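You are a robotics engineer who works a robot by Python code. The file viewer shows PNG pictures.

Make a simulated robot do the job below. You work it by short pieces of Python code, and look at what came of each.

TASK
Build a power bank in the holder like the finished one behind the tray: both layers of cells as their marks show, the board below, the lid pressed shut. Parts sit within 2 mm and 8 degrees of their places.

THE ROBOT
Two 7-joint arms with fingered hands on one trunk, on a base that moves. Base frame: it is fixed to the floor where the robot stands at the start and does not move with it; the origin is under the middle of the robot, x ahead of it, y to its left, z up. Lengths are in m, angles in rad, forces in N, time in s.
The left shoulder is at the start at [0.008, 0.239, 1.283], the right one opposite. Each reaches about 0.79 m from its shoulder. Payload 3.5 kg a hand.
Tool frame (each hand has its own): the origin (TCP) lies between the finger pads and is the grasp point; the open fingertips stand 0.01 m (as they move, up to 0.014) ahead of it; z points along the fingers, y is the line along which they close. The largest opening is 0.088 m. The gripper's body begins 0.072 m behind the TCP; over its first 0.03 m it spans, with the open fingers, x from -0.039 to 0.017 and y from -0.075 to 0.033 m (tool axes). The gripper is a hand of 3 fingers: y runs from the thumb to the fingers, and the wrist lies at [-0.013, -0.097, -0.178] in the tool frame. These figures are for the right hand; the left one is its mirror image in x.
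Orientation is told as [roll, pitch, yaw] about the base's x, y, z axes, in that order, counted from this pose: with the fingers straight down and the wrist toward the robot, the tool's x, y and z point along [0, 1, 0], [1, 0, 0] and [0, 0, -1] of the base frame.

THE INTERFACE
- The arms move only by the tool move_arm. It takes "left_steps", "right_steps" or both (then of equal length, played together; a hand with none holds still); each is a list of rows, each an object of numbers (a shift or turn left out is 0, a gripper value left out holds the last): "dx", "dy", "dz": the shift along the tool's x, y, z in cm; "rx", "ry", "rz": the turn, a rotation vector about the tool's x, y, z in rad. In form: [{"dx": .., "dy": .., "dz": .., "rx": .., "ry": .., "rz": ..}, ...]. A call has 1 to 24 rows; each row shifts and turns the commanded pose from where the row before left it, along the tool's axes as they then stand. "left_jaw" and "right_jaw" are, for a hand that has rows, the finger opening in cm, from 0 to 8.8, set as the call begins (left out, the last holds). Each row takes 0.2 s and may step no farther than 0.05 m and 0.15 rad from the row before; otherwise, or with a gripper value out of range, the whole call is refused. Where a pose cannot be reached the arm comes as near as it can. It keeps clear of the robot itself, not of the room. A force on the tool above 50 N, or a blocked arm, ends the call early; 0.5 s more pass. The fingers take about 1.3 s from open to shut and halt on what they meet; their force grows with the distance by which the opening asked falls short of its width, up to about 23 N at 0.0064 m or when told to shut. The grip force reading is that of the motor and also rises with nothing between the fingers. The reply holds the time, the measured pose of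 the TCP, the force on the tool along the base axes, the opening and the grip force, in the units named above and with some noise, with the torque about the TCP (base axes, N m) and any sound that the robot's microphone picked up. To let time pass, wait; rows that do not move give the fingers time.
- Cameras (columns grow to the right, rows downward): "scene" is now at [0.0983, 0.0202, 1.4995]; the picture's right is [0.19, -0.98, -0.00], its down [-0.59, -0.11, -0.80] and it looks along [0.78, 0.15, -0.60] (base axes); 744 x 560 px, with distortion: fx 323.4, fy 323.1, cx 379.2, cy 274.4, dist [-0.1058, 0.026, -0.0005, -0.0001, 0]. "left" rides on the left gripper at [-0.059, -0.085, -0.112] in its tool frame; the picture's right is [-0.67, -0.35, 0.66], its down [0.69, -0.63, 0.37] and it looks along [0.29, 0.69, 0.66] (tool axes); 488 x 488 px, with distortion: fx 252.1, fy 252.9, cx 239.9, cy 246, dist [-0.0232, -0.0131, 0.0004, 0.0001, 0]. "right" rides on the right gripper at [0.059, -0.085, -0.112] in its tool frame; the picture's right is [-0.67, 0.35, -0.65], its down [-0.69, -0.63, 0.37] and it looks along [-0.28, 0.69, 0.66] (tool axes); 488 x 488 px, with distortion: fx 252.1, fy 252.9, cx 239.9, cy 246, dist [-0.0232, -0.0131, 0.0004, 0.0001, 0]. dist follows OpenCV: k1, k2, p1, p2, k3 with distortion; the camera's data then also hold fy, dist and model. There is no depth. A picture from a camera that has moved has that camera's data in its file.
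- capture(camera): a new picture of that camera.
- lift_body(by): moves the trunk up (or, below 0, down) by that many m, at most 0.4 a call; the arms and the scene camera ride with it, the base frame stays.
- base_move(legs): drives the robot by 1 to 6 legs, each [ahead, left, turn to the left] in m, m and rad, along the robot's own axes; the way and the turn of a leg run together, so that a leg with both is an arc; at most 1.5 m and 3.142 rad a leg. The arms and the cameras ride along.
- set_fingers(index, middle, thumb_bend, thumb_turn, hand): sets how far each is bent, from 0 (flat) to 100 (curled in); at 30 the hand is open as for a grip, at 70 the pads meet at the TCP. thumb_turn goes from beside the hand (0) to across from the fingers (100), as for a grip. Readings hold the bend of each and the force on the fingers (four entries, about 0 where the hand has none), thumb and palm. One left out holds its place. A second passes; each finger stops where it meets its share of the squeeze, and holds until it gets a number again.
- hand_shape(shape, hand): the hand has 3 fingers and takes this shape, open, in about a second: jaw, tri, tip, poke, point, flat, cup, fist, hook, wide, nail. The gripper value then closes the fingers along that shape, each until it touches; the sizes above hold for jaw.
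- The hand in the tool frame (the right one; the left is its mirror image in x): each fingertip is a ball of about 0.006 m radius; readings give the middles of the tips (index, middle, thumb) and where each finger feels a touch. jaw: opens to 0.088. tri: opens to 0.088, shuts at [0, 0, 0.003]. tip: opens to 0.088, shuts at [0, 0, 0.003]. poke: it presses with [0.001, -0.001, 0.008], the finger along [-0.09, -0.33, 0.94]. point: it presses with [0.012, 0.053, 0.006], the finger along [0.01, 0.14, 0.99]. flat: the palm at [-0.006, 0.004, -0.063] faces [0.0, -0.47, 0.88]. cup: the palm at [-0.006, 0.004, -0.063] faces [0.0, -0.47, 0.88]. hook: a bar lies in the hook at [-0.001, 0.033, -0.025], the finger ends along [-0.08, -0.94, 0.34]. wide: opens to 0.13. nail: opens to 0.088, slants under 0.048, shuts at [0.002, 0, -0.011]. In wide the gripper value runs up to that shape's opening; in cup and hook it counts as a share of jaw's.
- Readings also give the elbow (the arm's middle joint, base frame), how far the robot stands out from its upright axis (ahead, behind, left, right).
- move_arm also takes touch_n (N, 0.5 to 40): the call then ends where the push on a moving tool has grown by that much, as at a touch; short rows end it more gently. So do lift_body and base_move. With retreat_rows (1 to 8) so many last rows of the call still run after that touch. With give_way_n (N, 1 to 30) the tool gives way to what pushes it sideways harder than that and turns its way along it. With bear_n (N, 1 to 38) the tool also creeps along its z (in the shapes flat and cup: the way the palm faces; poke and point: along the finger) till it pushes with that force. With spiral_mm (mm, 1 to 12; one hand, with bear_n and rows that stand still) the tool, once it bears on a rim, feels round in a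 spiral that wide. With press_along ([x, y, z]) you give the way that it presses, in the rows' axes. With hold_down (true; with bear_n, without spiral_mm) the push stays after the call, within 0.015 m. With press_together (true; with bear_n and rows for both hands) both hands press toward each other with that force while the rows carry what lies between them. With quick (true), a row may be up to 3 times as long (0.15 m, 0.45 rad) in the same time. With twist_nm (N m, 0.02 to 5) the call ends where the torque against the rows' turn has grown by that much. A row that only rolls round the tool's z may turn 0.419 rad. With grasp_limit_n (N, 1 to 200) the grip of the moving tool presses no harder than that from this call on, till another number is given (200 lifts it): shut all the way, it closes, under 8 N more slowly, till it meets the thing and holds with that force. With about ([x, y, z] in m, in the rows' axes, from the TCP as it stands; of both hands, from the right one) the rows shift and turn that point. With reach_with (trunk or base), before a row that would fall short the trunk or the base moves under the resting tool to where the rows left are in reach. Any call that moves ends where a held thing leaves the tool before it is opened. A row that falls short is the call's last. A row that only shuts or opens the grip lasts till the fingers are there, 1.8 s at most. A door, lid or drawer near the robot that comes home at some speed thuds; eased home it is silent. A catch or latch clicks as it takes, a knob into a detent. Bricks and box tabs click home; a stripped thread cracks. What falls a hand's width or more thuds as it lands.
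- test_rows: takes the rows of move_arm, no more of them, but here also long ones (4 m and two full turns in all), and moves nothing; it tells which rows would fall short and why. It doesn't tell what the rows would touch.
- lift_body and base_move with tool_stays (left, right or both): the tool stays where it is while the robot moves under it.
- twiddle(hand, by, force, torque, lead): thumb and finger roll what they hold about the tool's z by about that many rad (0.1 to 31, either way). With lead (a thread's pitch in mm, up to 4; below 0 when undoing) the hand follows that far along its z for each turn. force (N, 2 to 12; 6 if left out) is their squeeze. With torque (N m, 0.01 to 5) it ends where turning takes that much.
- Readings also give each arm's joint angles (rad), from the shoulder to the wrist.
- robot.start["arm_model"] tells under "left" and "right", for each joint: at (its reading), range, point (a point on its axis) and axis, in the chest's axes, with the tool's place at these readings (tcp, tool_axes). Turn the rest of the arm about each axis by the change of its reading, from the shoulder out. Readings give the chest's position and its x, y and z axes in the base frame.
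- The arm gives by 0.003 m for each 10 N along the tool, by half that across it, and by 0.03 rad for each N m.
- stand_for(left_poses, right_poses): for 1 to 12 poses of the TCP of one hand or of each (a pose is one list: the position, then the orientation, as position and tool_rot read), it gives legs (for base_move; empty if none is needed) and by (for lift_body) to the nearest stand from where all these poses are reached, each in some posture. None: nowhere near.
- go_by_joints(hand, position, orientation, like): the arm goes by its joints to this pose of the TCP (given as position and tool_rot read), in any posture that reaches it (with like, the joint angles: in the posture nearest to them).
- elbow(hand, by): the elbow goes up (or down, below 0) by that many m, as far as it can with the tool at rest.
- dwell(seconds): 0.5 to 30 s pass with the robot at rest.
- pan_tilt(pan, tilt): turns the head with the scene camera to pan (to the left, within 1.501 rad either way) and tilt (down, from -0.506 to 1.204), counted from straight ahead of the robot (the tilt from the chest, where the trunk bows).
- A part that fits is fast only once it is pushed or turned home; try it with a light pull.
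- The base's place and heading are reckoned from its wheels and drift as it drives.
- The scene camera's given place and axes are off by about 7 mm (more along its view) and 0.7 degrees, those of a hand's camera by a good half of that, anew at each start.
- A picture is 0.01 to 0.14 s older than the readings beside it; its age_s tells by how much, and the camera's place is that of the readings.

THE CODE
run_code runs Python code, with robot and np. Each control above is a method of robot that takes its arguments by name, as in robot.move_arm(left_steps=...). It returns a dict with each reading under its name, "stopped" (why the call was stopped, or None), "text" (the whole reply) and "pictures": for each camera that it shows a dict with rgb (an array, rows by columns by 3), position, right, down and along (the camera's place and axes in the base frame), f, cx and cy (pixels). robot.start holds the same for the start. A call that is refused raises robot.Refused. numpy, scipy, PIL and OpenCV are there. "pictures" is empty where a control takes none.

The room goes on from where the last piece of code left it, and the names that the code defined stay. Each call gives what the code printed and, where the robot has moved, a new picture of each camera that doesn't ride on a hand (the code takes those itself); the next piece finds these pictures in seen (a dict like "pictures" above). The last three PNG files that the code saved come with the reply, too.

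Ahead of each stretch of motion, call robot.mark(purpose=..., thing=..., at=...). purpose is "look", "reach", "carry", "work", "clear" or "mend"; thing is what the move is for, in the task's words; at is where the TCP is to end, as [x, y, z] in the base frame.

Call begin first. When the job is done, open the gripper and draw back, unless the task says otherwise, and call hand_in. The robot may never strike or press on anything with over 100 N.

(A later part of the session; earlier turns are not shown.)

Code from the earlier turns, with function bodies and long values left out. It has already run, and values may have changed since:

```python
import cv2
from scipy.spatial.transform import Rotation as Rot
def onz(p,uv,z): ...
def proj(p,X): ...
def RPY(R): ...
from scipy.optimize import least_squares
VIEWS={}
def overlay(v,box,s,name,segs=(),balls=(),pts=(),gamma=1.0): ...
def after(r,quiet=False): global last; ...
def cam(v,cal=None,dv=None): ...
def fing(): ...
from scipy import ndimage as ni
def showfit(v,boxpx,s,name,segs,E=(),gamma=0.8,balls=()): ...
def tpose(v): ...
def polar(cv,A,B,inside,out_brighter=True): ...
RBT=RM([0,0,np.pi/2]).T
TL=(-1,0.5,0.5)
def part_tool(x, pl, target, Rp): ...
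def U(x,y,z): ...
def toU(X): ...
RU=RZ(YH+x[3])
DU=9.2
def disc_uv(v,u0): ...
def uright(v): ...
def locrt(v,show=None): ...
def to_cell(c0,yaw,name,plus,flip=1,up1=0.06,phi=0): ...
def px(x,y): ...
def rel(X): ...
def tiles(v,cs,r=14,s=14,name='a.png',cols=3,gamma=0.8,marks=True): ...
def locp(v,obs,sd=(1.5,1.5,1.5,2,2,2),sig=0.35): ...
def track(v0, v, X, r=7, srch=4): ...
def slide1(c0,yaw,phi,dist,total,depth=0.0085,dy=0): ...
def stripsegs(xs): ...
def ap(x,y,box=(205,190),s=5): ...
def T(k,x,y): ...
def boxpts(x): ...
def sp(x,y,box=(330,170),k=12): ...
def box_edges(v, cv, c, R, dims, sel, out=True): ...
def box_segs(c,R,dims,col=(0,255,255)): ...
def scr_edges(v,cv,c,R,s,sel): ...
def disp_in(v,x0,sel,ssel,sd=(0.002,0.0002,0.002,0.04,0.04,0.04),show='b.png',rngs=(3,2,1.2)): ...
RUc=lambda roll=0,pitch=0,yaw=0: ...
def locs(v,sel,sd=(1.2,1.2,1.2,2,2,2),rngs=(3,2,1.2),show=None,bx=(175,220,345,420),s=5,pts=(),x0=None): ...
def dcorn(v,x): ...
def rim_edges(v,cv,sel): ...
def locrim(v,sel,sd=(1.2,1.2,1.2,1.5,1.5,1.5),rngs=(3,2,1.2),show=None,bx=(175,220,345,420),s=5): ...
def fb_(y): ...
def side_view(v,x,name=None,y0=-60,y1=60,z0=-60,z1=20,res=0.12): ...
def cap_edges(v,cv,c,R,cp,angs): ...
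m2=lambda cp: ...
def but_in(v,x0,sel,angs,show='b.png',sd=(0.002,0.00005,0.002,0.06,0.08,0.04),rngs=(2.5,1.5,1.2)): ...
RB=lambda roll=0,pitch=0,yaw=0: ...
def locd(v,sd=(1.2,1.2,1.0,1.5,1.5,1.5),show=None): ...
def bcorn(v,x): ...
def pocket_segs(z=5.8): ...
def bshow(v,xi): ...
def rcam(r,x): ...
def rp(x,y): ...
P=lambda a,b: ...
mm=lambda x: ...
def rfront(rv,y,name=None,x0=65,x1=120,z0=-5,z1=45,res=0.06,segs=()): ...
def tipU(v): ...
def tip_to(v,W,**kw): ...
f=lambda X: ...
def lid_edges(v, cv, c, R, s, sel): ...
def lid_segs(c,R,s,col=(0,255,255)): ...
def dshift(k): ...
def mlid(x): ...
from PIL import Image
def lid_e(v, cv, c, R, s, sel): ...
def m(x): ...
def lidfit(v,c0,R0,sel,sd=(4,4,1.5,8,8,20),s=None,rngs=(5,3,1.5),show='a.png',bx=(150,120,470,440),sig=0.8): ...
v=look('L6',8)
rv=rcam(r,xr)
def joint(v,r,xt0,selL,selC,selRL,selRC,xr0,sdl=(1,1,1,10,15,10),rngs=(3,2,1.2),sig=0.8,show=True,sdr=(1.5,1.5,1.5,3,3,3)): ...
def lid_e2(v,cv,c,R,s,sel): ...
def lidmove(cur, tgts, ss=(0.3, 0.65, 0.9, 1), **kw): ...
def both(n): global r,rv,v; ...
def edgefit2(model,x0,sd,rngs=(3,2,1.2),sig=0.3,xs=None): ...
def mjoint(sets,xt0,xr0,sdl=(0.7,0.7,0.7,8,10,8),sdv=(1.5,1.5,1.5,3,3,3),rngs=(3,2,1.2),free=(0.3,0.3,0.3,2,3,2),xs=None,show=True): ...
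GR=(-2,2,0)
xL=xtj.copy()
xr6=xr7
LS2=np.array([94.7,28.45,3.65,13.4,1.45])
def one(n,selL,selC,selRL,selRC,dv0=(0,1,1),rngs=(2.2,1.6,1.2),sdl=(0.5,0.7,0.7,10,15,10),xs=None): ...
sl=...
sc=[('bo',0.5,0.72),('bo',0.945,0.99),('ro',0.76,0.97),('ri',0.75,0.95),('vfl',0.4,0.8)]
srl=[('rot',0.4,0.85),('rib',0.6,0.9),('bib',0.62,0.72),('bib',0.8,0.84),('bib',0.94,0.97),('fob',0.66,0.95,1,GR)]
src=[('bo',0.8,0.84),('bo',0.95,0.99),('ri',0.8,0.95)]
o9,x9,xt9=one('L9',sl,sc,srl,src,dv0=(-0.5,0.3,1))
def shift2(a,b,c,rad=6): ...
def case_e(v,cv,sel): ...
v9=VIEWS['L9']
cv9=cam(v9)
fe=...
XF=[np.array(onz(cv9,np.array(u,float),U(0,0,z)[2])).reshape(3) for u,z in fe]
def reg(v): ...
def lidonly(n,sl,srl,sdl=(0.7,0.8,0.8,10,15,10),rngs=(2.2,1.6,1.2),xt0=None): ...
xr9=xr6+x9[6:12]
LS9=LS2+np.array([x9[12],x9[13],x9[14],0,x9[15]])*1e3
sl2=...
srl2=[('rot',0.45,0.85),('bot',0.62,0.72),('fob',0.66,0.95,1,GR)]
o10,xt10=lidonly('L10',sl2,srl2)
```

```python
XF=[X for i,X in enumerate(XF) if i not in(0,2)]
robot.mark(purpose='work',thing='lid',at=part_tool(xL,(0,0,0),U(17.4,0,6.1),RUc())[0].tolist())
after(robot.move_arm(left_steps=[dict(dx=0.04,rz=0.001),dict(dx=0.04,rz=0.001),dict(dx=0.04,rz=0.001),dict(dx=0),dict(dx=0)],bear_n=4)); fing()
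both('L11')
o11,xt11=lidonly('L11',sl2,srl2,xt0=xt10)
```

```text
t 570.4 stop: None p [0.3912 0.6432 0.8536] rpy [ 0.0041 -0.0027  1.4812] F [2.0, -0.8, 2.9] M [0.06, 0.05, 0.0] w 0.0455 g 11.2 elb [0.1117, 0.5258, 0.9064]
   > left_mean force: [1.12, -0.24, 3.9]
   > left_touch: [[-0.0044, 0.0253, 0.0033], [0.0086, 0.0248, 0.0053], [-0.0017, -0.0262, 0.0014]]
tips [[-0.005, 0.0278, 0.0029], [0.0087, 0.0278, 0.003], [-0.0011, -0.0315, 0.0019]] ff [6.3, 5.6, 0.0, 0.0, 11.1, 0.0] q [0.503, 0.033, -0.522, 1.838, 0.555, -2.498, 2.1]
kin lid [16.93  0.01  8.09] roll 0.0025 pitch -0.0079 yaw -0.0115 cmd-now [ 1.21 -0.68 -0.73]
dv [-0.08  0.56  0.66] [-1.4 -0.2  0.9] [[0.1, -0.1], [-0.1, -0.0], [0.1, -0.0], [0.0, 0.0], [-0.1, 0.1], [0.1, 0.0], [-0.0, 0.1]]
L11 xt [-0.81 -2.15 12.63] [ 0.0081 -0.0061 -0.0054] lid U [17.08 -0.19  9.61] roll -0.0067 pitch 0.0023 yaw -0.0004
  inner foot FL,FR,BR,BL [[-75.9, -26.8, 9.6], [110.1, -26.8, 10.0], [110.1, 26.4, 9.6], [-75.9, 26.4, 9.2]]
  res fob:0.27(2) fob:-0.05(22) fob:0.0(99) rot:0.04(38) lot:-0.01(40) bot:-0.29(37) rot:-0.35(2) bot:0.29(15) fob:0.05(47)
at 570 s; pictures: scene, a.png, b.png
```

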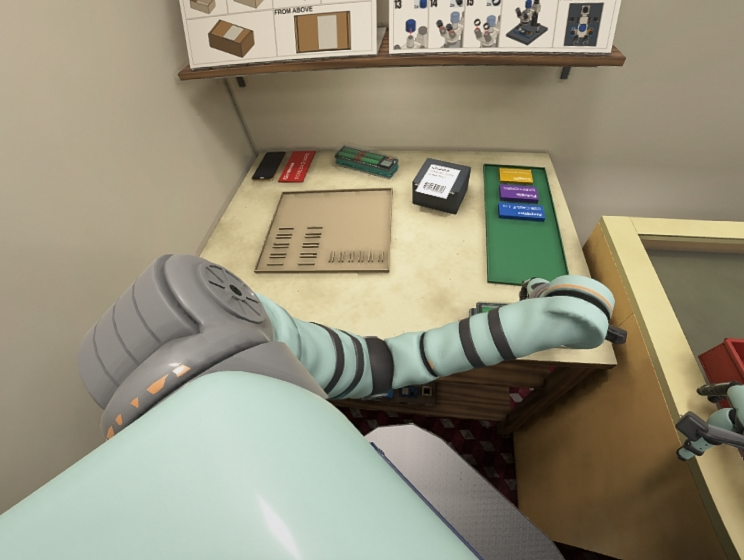

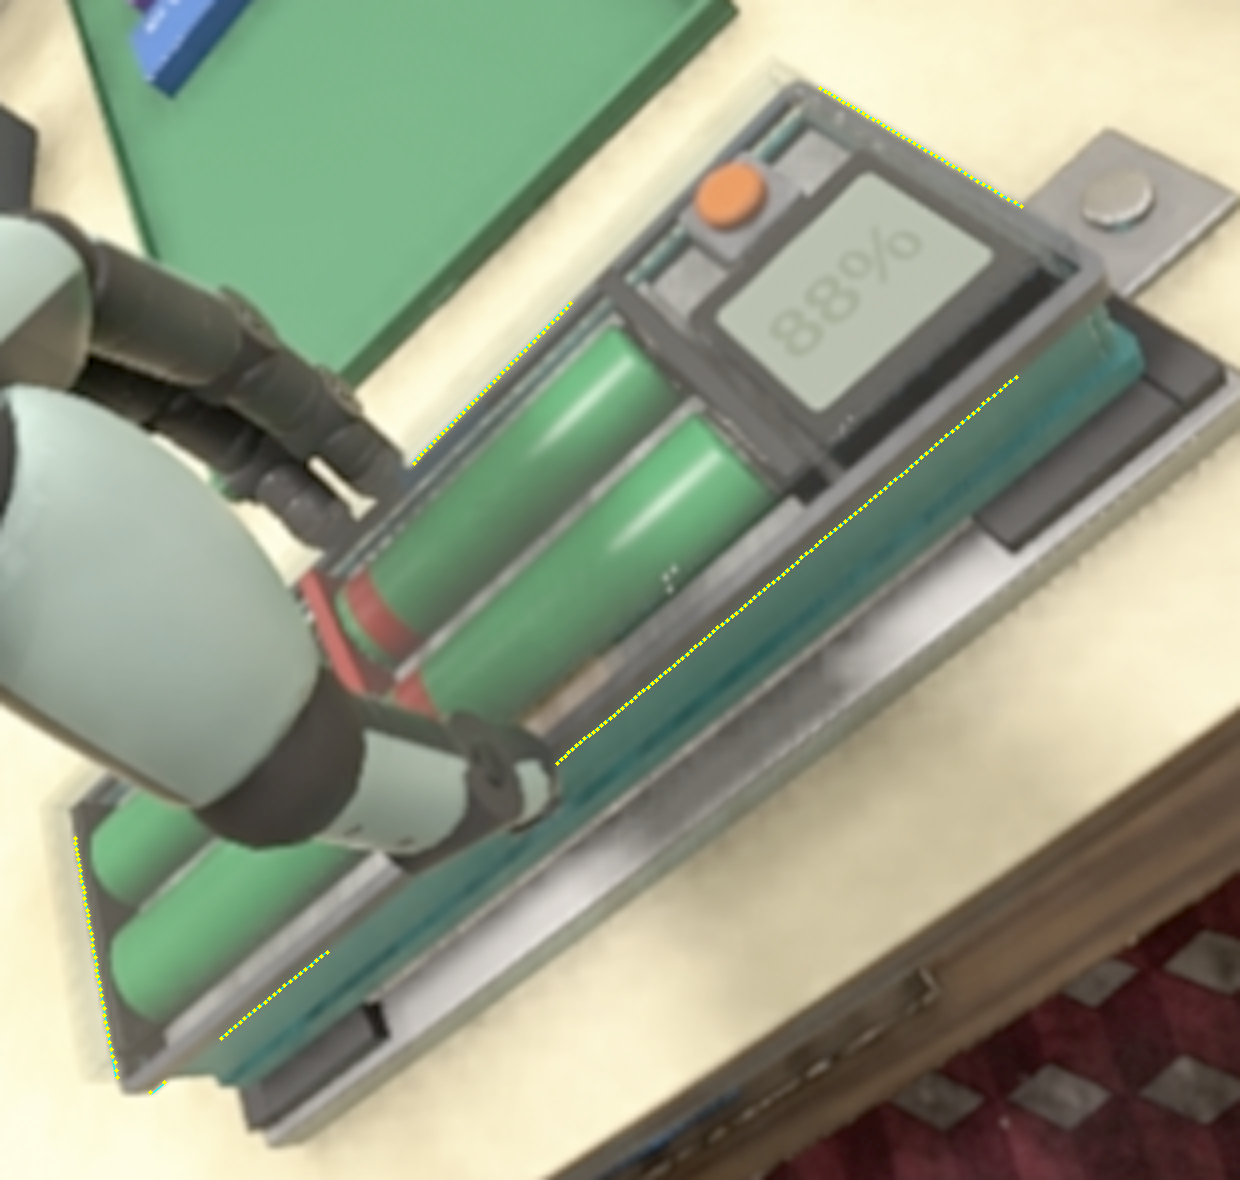

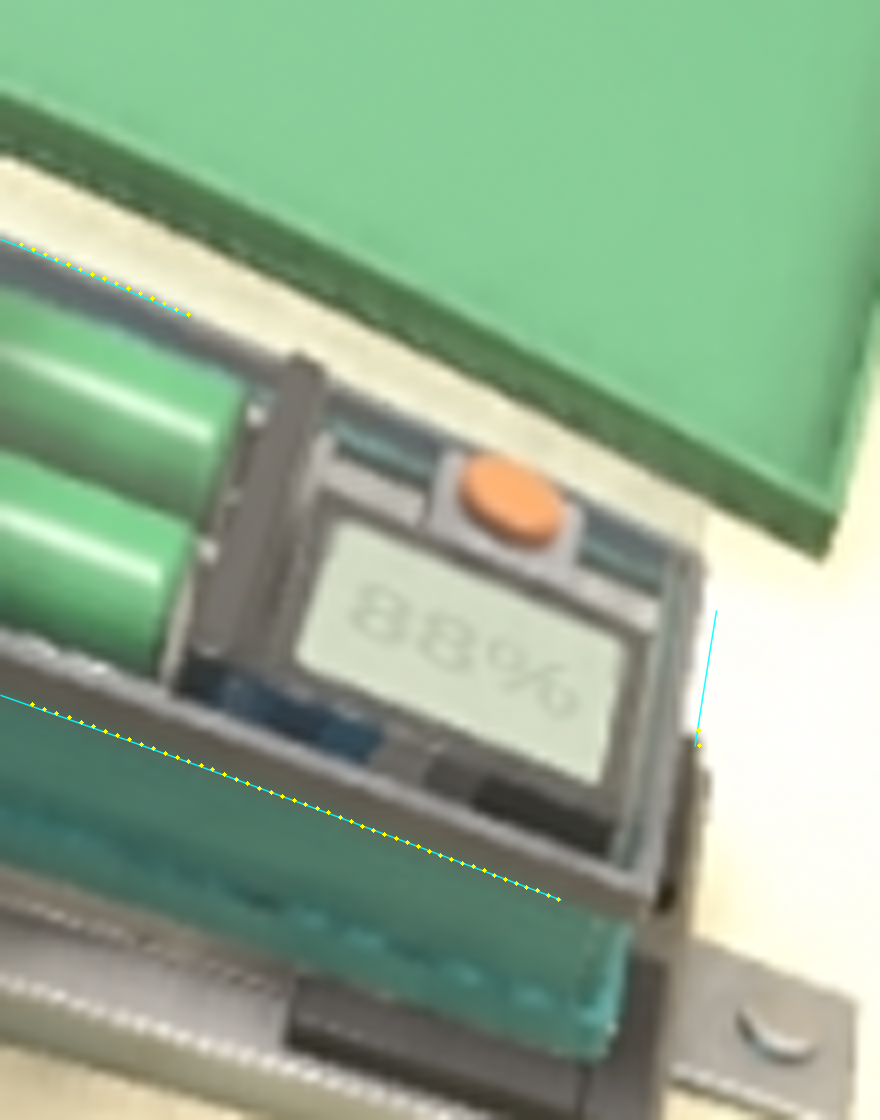

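```python
r9=VIEWS['L9r']
def rfix(r):
    d=np.mean([shift2(r9,r,c,7) for c in((98,138),(80,150),(40,138),(104,76))],0)
    rv=rcam(r9,xr9); rv['rgb']=r['rgb']; rv['cx']=rv['cx']+d[0]; rv['cy']=rv['cy']+d[1]; return rv
def lidonly(n,sl,srl,sdl=(0.7,0.8,0.8,10,15,10),rngs=(2.2,1.6,1.2),xt0=None):
    v,r=VIEWS[n],VIEWS[n+'r']; 
    if n!='L9': reg(v)
    cv=cam(v); rv=rfix(r); p,R=tpose(v); xt0=xt9 if xt0 is None else xt0
    P=lambda x:(p+R@x[:3],R@Rot.from_rotvec(x[3:]).as_matrix()@RBT)
    m=lambda x:lid_e2(v,cv,*P(x),LS9,sl)+lid_e2(r,rv,*P(x),LS9,srl)
    x,E,res,cov=edgefit2(m,xt0,np.array(sdl)*1e-3,rngs=rngs); c,Rl=P(x); rr=Rot.from_matrix(RU.T@Rl).as_rotvec()
    print(n,'xt',(x[:3]*1e3).round(2),x[3:].round(4),'lid U',toU(c).round(2),'roll %.4f pitch %.4f yaw %.4f'%(rr[0],-rr[1],rr[2]))
    print('  inner foot FL,FR,BR,BL',[toU(c+Rl@np.array([a*93.0,b*26.6,0])*1e-3).round(1).tolist() for a,b in((-1,-1),(1,-1),(1,1),(-1,1))])
    print('  res',' '.join('%s:%s(%d)'%(a[0],b,len(e)) for a,b,e in zip(sl+srl,res,E)))
    M=m(x); nl=len(sl); sg=lambda MM:[(e[2]+(e[3]-e[2])*e[4],e[2]+(e[3]-e[2])*e[5]) for e in MM]
    showfit(v,np.array((150,135,460,430)),4,'a.png',sg(M[:nl]),E[:nl],gamma=0.7); showfit(rv,np.array((0,10,110,150)),8,'b.png',sg(M[nl:]),E[nl:],gamma=0.8)
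    return np.r_[toU(c),rr[0],-rr[1],rr[2]],x
for n in('L9','L10','L11'):
    print([shift2(r9,VIEWS[n+'r'],c,7) for c in((98,138),(80,150),(40,138),(104,76))])
    o,xx=lidonly(n,sl2,srl2)
o11,xt11=o,xx
T=[(255*(cv2.resize(VIEWS[n]['rgb'][145:235,335:440],None,fx=6,fy=6,interpolation=cv2.INTER_CUBIC)/255.)**0.7).astype(np.uint8) for n in('L10','L11')]
T2=[(255*(cv2.resize(VIEWS[n]['rgb'][325:415,150:255],None,fx=6,fy=6,interpolation=cv2.INTER_CUBIC)/255.)**0.7).astype(np.uint8) for n in('L10','L11')]
Image.fromarray(np.vstack([np.hstack(T),np.hstack(T2)])).save('c.png')
```

```text
[array([0., 0.]), array([0., 0.]), array([-0., -0.]), array([ 0., -0.])]
L9 xt [-0.62 -1.63 13.62] [ 0.0064 -0.0021  0.0026] lid U [17.84  0.02 11.23] roll -0.0000 pitch -0.0007 yaw 0.0003
  inner foot FL,FR,BR,BL [[-75.2, -26.6, 11.3], [110.8, -26.5, 11.2], [110.8, 26.7, 11.2], [-75.2, 26.6, 11.3]]
  res fob:0.16(2) fob:-0.03(22) fob:-0.0(99) rot:-0.01(38) lot:0.0(40) bot:0.02(37) rot:0.01(11) bot:-0.02(14) fob:-0.0(48)
[array([ 0.07, -0.07]), array([-0.06, -0.1 ]), array([0.09, 0.  ]), array([-0.08, -0.08])]
dv [-0.16  0.13  2.18] [-1.   0.3  0.3] [[-0.0, -0.1], [-0.0, -0.0], [0.0, -0.0], [0.0, -0.0], [-0.1, 0.1], [0.1, 0.0], [-0.0, 0.0]]
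L10 xt [-0.74 -1.84 13.23] [ 0.0045  0.006  -0.0009] lid U [17.7   0.01  9.21] roll -0.0039 pitch -0.0082 yaw 0.0039
  inner foot FL,FR,BR,BL [[-75.2, -27.0, 10.1], [110.8, -26.2, 8.5], [110.6, 27.0, 8.3], [-75.4, 26.2, 9.9]]
  res fob:0.31(2) fob:-0.08(22) fob:0.01(99) rot:-0.06(38) lot:0.03(40) bot:0.1(37) rot:0.06(10) bot:-0.13(14) fob:-0.01(47)
[array([ 0.12, -0.14]), array([-0.08, -0.2 ]), array([ 0.24, -0.16]), array([-0.13, -0.15])]
dv [-0.08  0.56  0.66] [-1.4 -0.2  0.9] [[0.1, -0.1], [-0.1, -0.0], [0.1, -0.0], [0.0, 0.0], [-0.1, 0.1], [0.1, 0.0], [-0.0, 0.1]]
L11 xt [-1.1  -1.88 13.19] [ 0.0062  0.0021 -0.0088] lid U [17.37  0.08  9.06] roll -0.0048 pitch -0.0059 yaw 0.0030
  inner foot FL,FR,BR,BL [[-75.5, -26.8, 9.7], [110.5, -26.2, 8.6], [110.3, 27.0, 8.4], [-75.7, 26.4, 9.5]]
  res fob:0.17(2) fob:-0.07(23) fob:0.07(99) rot:-0.16(38) lot:0.05(40) bot:0.08(37) rot:0.19(10) bot:-0.14(14) fob:-0.08(47)
at 570 s; pictures: a.png, b.png, c.png
```

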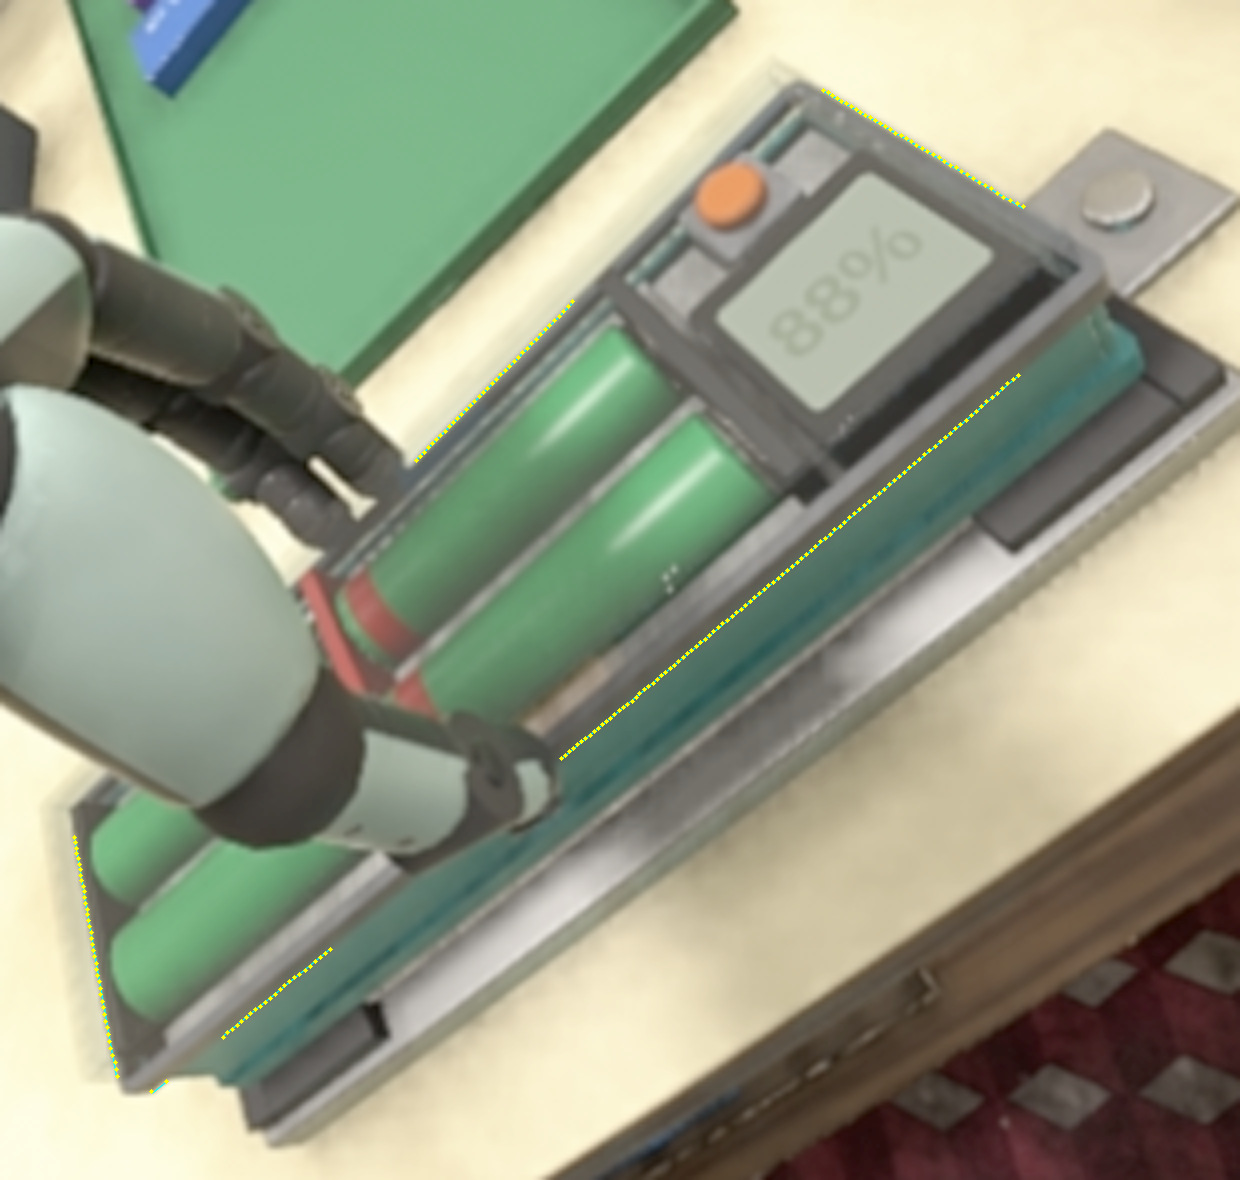

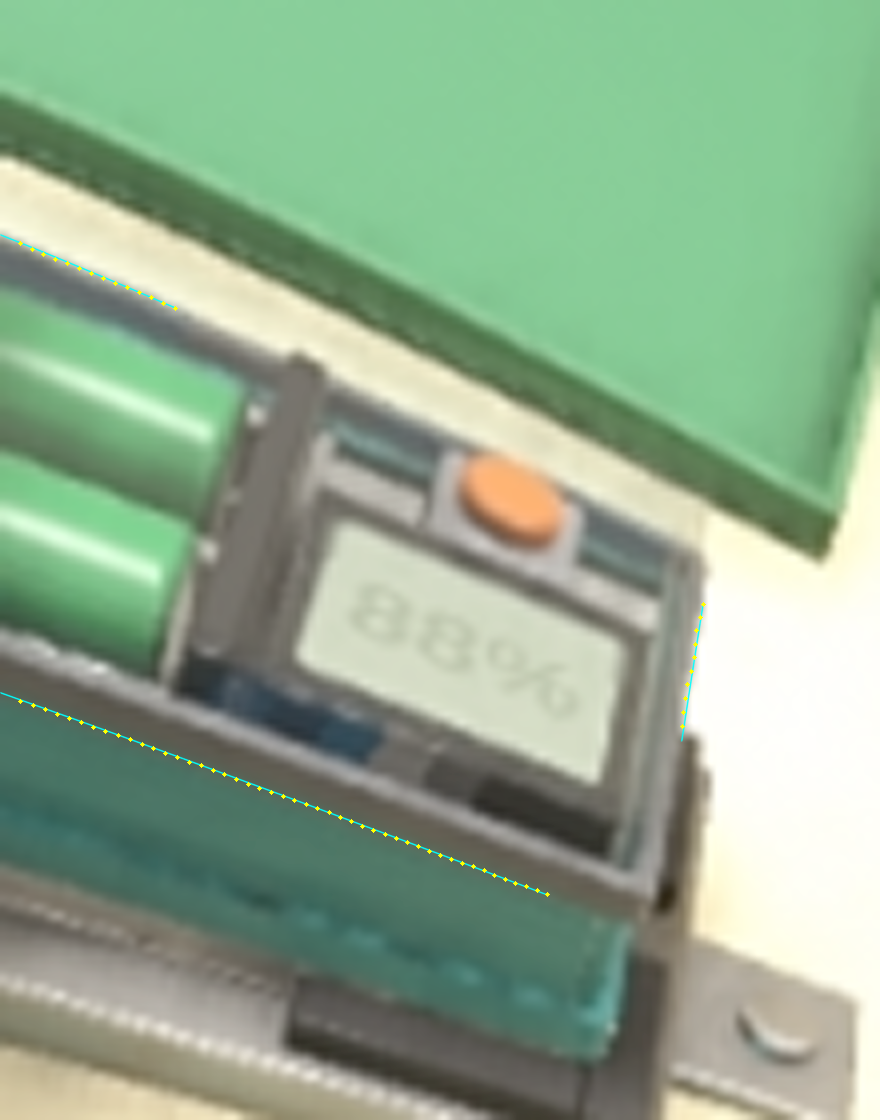

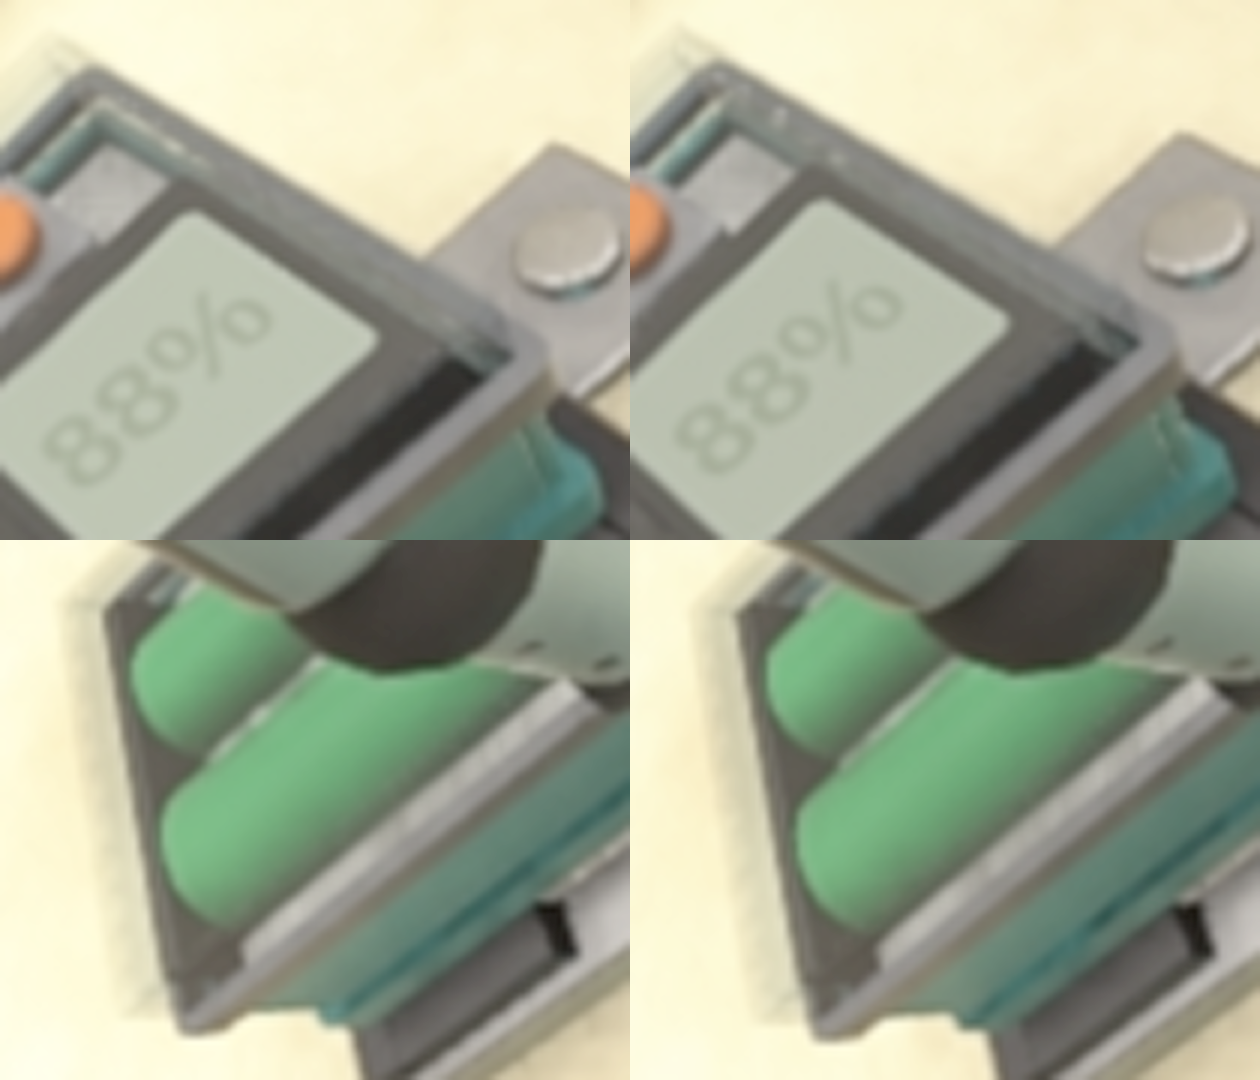

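```python
for n,w in VIEWS.items():
    if 'tp' in w:
        u=toU(w['tp']); y=RPY(w['tR'])
        if abs(u[0]-17)<12 and abs(u[1])<8 and abs(y[2]-1.49)<0.15 and u[2]<45: print(n,u.round(1),np.round(y,3),w.get('dv',np.zeros(6))[:3].round(4))
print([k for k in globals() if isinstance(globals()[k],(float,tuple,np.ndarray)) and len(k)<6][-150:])
```

```text
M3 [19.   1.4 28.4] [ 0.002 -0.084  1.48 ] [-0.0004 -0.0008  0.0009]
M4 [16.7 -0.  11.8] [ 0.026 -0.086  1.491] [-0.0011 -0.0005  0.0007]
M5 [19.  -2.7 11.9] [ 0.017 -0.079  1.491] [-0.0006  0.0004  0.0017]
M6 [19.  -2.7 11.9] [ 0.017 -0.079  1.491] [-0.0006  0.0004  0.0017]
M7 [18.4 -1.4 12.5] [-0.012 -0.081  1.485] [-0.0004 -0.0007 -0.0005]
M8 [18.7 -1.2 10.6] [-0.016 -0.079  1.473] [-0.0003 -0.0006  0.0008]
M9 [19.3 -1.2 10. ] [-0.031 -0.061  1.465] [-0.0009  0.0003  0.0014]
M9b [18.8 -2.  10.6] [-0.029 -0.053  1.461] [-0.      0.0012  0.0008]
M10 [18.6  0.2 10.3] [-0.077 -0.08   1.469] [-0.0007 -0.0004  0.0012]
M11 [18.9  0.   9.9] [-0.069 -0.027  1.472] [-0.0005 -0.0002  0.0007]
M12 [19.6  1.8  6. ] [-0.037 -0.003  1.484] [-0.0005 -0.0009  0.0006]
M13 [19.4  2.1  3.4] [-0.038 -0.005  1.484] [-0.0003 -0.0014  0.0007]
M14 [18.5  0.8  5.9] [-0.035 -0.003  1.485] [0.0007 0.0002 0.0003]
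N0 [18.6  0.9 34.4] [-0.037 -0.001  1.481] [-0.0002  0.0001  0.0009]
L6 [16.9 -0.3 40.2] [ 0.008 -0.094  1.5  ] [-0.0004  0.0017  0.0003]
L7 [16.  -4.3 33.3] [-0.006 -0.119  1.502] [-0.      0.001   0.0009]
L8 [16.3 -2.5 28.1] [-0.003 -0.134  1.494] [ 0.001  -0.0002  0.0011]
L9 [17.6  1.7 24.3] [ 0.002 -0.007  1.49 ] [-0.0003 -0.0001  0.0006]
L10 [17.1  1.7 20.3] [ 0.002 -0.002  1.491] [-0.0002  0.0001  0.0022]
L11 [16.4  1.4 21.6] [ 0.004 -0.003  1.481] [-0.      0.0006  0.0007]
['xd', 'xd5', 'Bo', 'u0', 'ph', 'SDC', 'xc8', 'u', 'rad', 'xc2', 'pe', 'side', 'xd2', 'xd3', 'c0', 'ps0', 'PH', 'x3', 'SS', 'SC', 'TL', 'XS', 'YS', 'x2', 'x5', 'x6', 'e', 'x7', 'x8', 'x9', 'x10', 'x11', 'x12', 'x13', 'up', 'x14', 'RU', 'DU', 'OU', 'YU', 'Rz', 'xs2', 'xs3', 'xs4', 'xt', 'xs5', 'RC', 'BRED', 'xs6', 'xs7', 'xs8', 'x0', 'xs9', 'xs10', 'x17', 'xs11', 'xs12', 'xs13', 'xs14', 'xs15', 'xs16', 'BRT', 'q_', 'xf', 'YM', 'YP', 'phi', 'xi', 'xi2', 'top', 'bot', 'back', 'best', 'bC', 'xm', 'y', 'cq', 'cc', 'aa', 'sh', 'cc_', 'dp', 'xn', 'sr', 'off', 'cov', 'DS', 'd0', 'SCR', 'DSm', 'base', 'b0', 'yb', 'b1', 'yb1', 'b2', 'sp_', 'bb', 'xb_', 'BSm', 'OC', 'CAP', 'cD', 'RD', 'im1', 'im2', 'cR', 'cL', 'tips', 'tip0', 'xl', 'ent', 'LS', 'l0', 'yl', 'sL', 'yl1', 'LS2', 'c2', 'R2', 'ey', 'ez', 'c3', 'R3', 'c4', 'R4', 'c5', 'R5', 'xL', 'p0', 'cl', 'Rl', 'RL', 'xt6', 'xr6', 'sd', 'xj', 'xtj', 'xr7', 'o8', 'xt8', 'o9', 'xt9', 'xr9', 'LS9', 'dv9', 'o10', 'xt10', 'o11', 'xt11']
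at 570 s; pictures: none, as the robot has not moved
```

```python
T=[(255*(cv2.resize(VIEWS[n]['rgb'][140:280,330:470],None,fx=4.5,fy=4.5,interpolation=cv2.INTER_CUBIC)/255.)**0.6).astype(np.uint8) for n in('M11','M12','M13','M14')]
Image.fromarray(np.vstack([np.hstack(T[:2]),np.hstack(T[2:])])).save('a.png')
# profile across the back rim
def prof(cv,rgb,x0,x1,ys):
    X=np.array([[U(x,y,DU) for x in np.linspace(x0,x1,25)] for y in ys]).reshape(-1,3); uv=proj(cv,X)
    return np.stack([ni.map_coordinates(rgb[...,k].astype(float),uv[:,::-1].T,order=3) for k in range(3)],-1).reshape(len(ys),25,3).mean(1)
ys=np.arange(22,34,0.5)
print('y   ',' '.join('%4.1f'%y for y in ys))
for x0,x1 in((-62,-56),(22,36),(40,54),(72,80),(100,105)):
    print(x0,x1)
    for n in('L8','L9','L10','L11'):
        P=prof(cam(VIEWS[n]),VIEWS[n]['rgb'],x0,x1,ys); print('%4s'%n,' '.join('%4d'%q for q in P[:,0]))
```

```text
y    22.0 22.5 23.0 23.5 24.0 24.5 25.0 25.5 26.0 26.5 27.0 27.5 28.0 28.5 29.0 29.5 30.0 30.5 31.0 31.5 32.0 32.5 33.0 33.5
-62 -56
  L8   98  100  102  102  102  102  103  103  103  104  104  104  105  105  106  106  106  107  107  108  108  109  109  109
  L9   94   93   92   92   92   93   95   96   98  100  102  103  103  103  104  104  105  105  106  106  107  108  108  109
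 L10   99   99   97   95   94   93   93   94   96   97  100  101  103  104  105  105  106  106  106  107  107  108  109  109
 L11   92   93   92   91   90   89   89   90   91   93   95   97   99  101  102  104  104  105  106  106  107  108  108  109
22 36
  L8   71   74   74   71   65   64   77  108  151  194  227  243  249  249  248  248  248  248  248  248  248  248  249  249
  L9   78   85   86   82   72   63   70  102  152  200  233  245  239  214  173  126   87   66   61   65   68   71   78   99
 L10   79   86   90   86   76   66   65   79  101  117  114   96   76   64   62   65   67   69   79  105  141  175  195  202
 L11   75   82   86   82   74   66   63   70   85   97   95   81   68   61   60   62   64   68   80  106  141  172  191  198
40 54
  L8   81   83   81   75   66   64   78  109  151  194  226  243  247  247  246  245  245  245  245  245  245  245  246  246
  L9   96  107  111  102   85   70   73  101  148  196  230  243  236  212  171  125   86   66   63   70   79   87   99  121
 L10   95  109  119  115   98   81   76   89  110  127  128  109   83   66   63   70   78   85   94  115  149  185  210  220
 L11   90  102  109  106   90   74   70   78   94  106  103   87   69   60   60   68   77   85   98  122  154  185  205  213
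72 80
  L8   81   73   69   67   66   69   82  108  146  184  211  224  227  227  227  229  230  232  232  233  234  238  242  245
  L9  104   89   80   76   74   75   83  104  140  181  211  221  215  196  163  122   87   68   66   74   86   98  108  125
 L10  108   90   79   75   72   74   82   97  112  123  120  101   79   66   66   74   85   96  107  127  158  189  209  217
 L11  113   96   84   77   74   73   79   91  104  113  109   92   73   63   64   73   84   92  101  119  149  180  202  210
100 105
  L8   74   62   60   60   61   62   71   99  145  195  229  242  244  244  243  242  241  241  240  240  240  240  240  240
  L9  102   74   63   63   66   72   82  104  148  198  230  240  234  215  178  127   84   64   64   73   85   95  103  115
 L10  118   85   66   62   64   71   82   93  106  117  115   95   73   64   66   75   88   97  106  125  158  192  212  218
 L11  122   88   65   57   60   70   84   99  119  138  137  111   80   63   62   71   83   94  101  113  140  175  200  209
at 570 s; pictures: a.png
```

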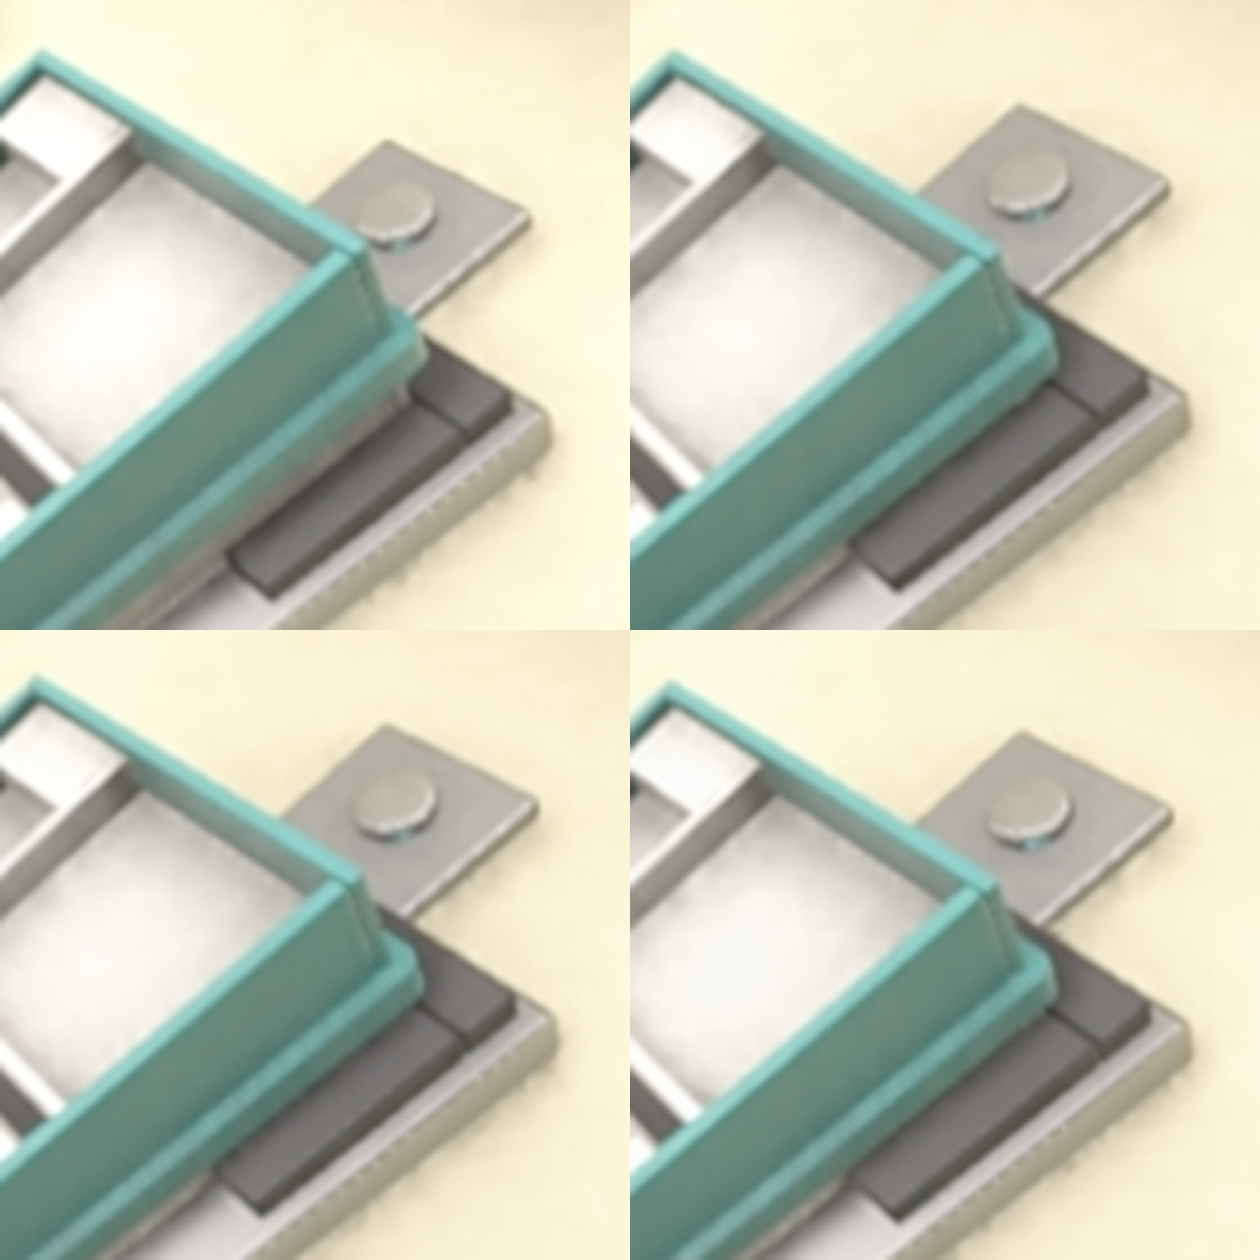

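```python
robot.mark(purpose='work',thing='lid',at=part_tool(xL,(0,0,0),U(17.4,0,6.1),RUc())[0].tolist())
after(robot.move_arm(left_steps=[dict(dy=0.04),dict(dy=0.04),dict(dy=0.04),dict(dx=0),dict(dx=0)],bear_n=5)); fing()
both('L12')
o12,xt12=lidonly('L12',sl2,srl2,xt0=xt11)
for x0,x1 in((22,36),(40,54),(72,80),(100,105)):
    P=prof(cam(v),v['rgb'],x0,x1,ys); print('%4s'%x0,' '.join('%4d'%q for q in P[:,0]))
```

```text
t 571.6 stop: None p [0.3914 0.6437 0.8533] rpy [ 0.0042 -0.0034  1.4824] F [0.2, -1.3, 6.4] M [0.05, -0.01, 0.07] w 0.0455 g 11.1 elb [0.1117, 0.5258, 0.9064]
   > left_mean force: [0.71, -2.03, 3.74]
   > left_touch: [[-0.0049, 0.0237, 0.0029], [0.0093, 0.0253, 0.0062], [-0.0012, -0.0282, 0.0027]]
tips [[-0.005, 0.0278, 0.0029], [0.0087, 0.0278, 0.003], [-0.0006, -0.0318, 0.0021]] ff [5.7, 7.1, 0.1, 0.0, 11.1, 0.0] q [0.504, 0.033, -0.52, 1.834, 0.553, -2.494, 2.098]
kin lid [17.08  0.46  7.76] roll 0.0033 pitch -0.0080 yaw -0.0103 cmd-now [ 1.31 -0.27 -1.25]
dv [-0.03  0.61  0.66] [-1.7  0.5  0.7] [[-0.0, -0.1], [-0.0, 0.0], [0.1, -0.0], [0.0, -0.0], [-0.1, 0.1], [0.1, 0.2], [-0.0, 0.0]]
L12 xt [-0.98 -2.28 12.9 ] [ 0.0068  0.0035 -0.0086] lid U [17.44  0.17  9.  ] roll -0.0050 pitch -0.0080 yaw 0.0038
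  inner foot FL,FR,BR,BL [[-75.5, -26.8, 9.9], [110.5, -26.1, 8.4], [110.3, 27.1, 8.1], [-75.7, 26.4, 9.6]]
  res fob:0.27(2) fob:-0.07(23) fob:0.01(99) rot:-0.12(38) lot:0.03(40) bot:0.11(37) rot:0.19(10) bot:-0.15(14) fob:-0.03(47)
  22   77   85   90   87   76   65   63   74   92  108  106   90   72   62   61   63   65   68   79  105  140  171  189  193
  40   92  105  114  110   93   76   70   75   82   86   82   74   65   61   63   69   77   84   95  118  152  184  206  214
  72  104   86   75   71   71   75   82   92  106  117  113   95   74   64   66   75   86   94  104  124  154  184  203  210
 100  114   80   62   59   61   69   83  100  121  138  133  102   72   62   67   79   92  101  109  126  157  187  206  211
at 572 s; pictures: scene, a.png, b.png
```

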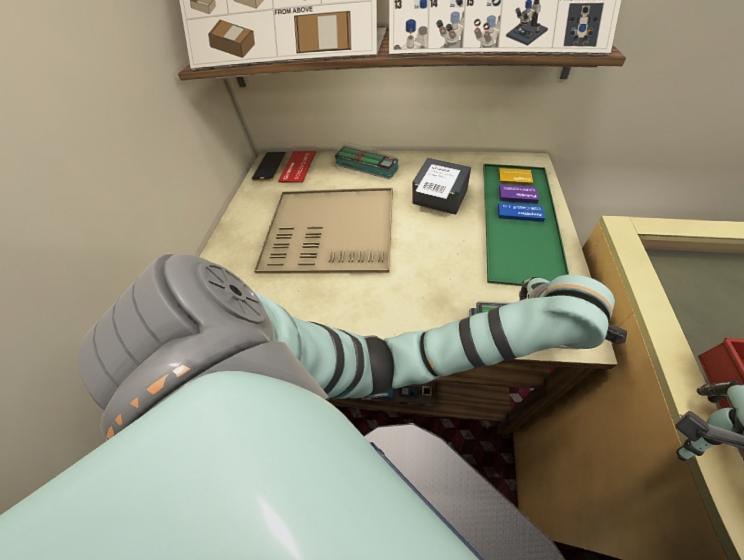

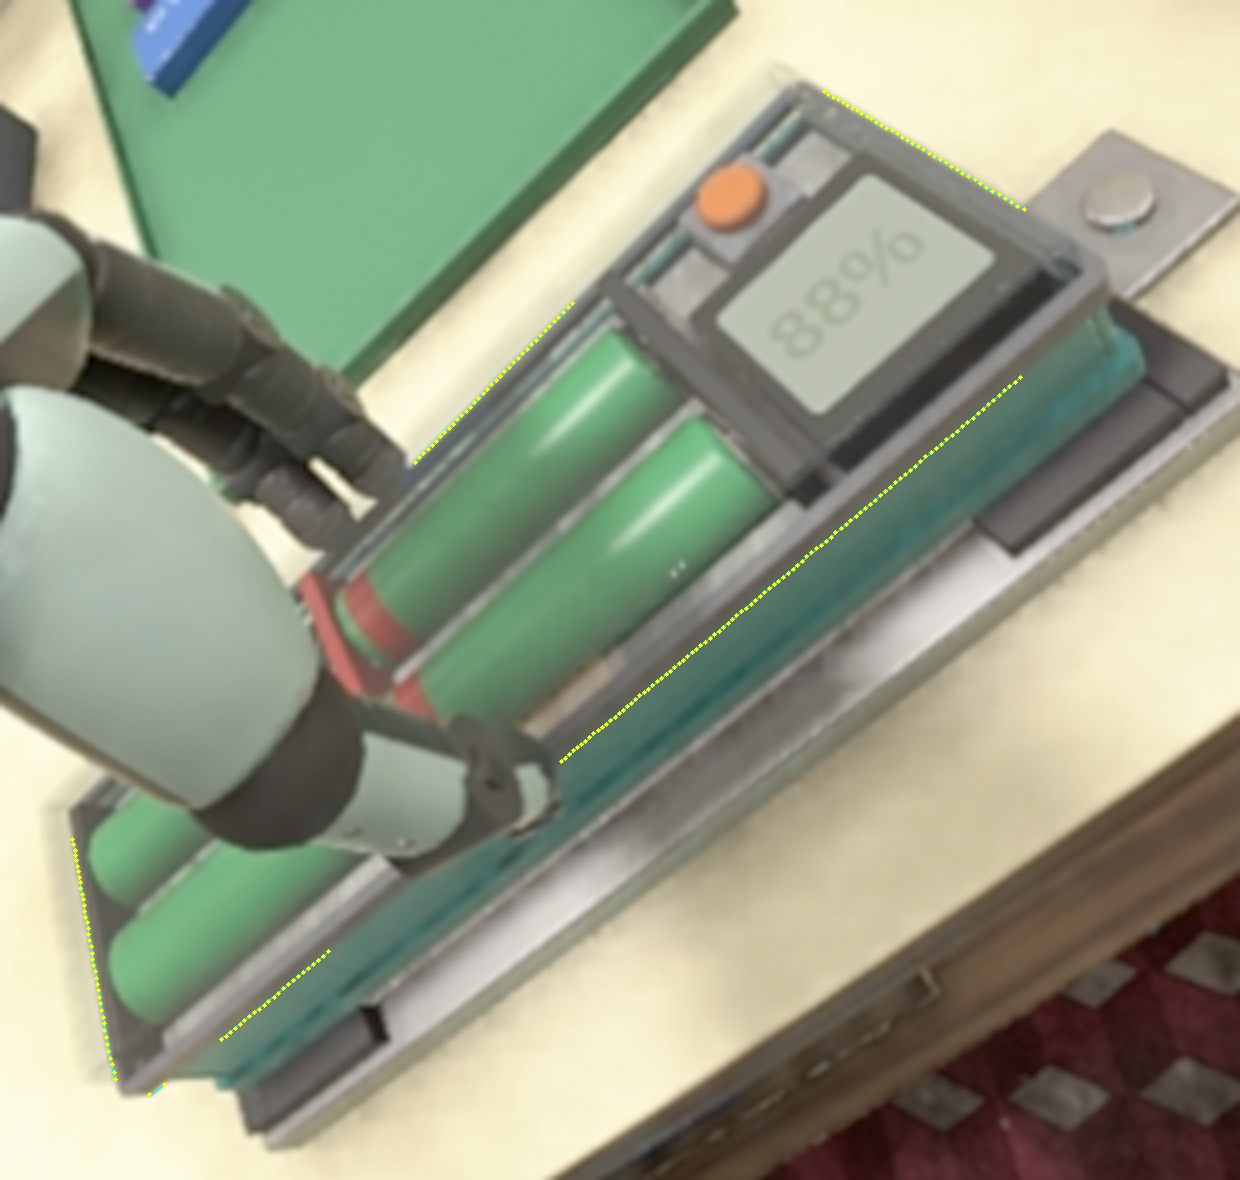

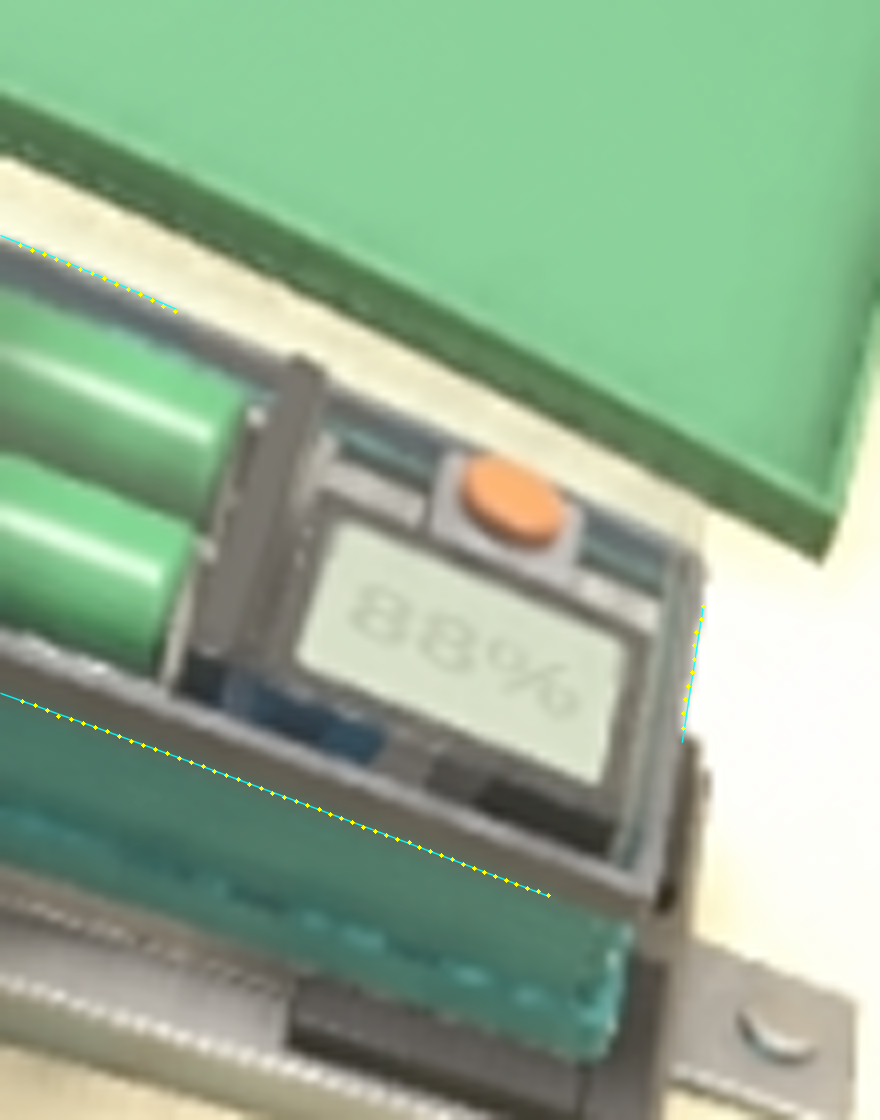

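```python
a=(255*(cv2.resize(VIEWS['L0']['rgb'][0:180,200:440],None,fx=5.5,fy=5.5,interpolation=cv2.INTER_CUBIC)/255.)**0.7).astype(np.uint8); Image.fromarray(a).save('a.png')
def fview(cv,rgb,O,Rm,y,x0,x1,z0,z1,res=0.12,g=0.6):
    xs_=np.arange(x0,x1,res); zs=np.arange(z1,z0,-res); Xg,Zg=np.meshgrid(xs_,zs)
    Pw=O+np.stack([Xg,np.full_like(Xg,y),Zg],-1).reshape(-1,3)@Rm.T*1e-3
    uv=proj(cv,Pw).reshape(*Xg.shape,2).astype(np.float32); im=cv2.remap(rgb,uv[...,0],uv[...,1],cv2.INTER_CUBIC); im=(255*(im/255.)**g).astype(np.uint8)
    for z in range(int(np.ceil(z0/5))*5,z1,5): py=int((z1-z)/res); im[min(py,im.shape[0]-1),::14]=(255,0,0); cv2.putText(im,str(z),(2,py-2),0,0.4,(0,0,255),1)
    for x in range(int(np.ceil(x0/20))*20,x1,20): px=int((x-x0)/res); cv2.putText(im,str(x),(px,12),0,0.4,(0,0,255),1)
    return im
ims=[fview(cam(VIEWS[n]),VIEWS[n]['rgb'],U(0,0,0),RU,-28.5,-85,120,-22,25,0.15) for n in('L9','L12')]
Image.fromarray(np.vstack(ims)).save('b.png')
w=VIEWS['L0']; cw=cam(w)
tiles(w,[(237,166),(429,38),(218,152),(421,6)],r=18,s=14,cols=2,name='c.png',marks=False,gamma=0.6)
```

```text
at 572 s; pictures: a.png, b.png, c.png
```

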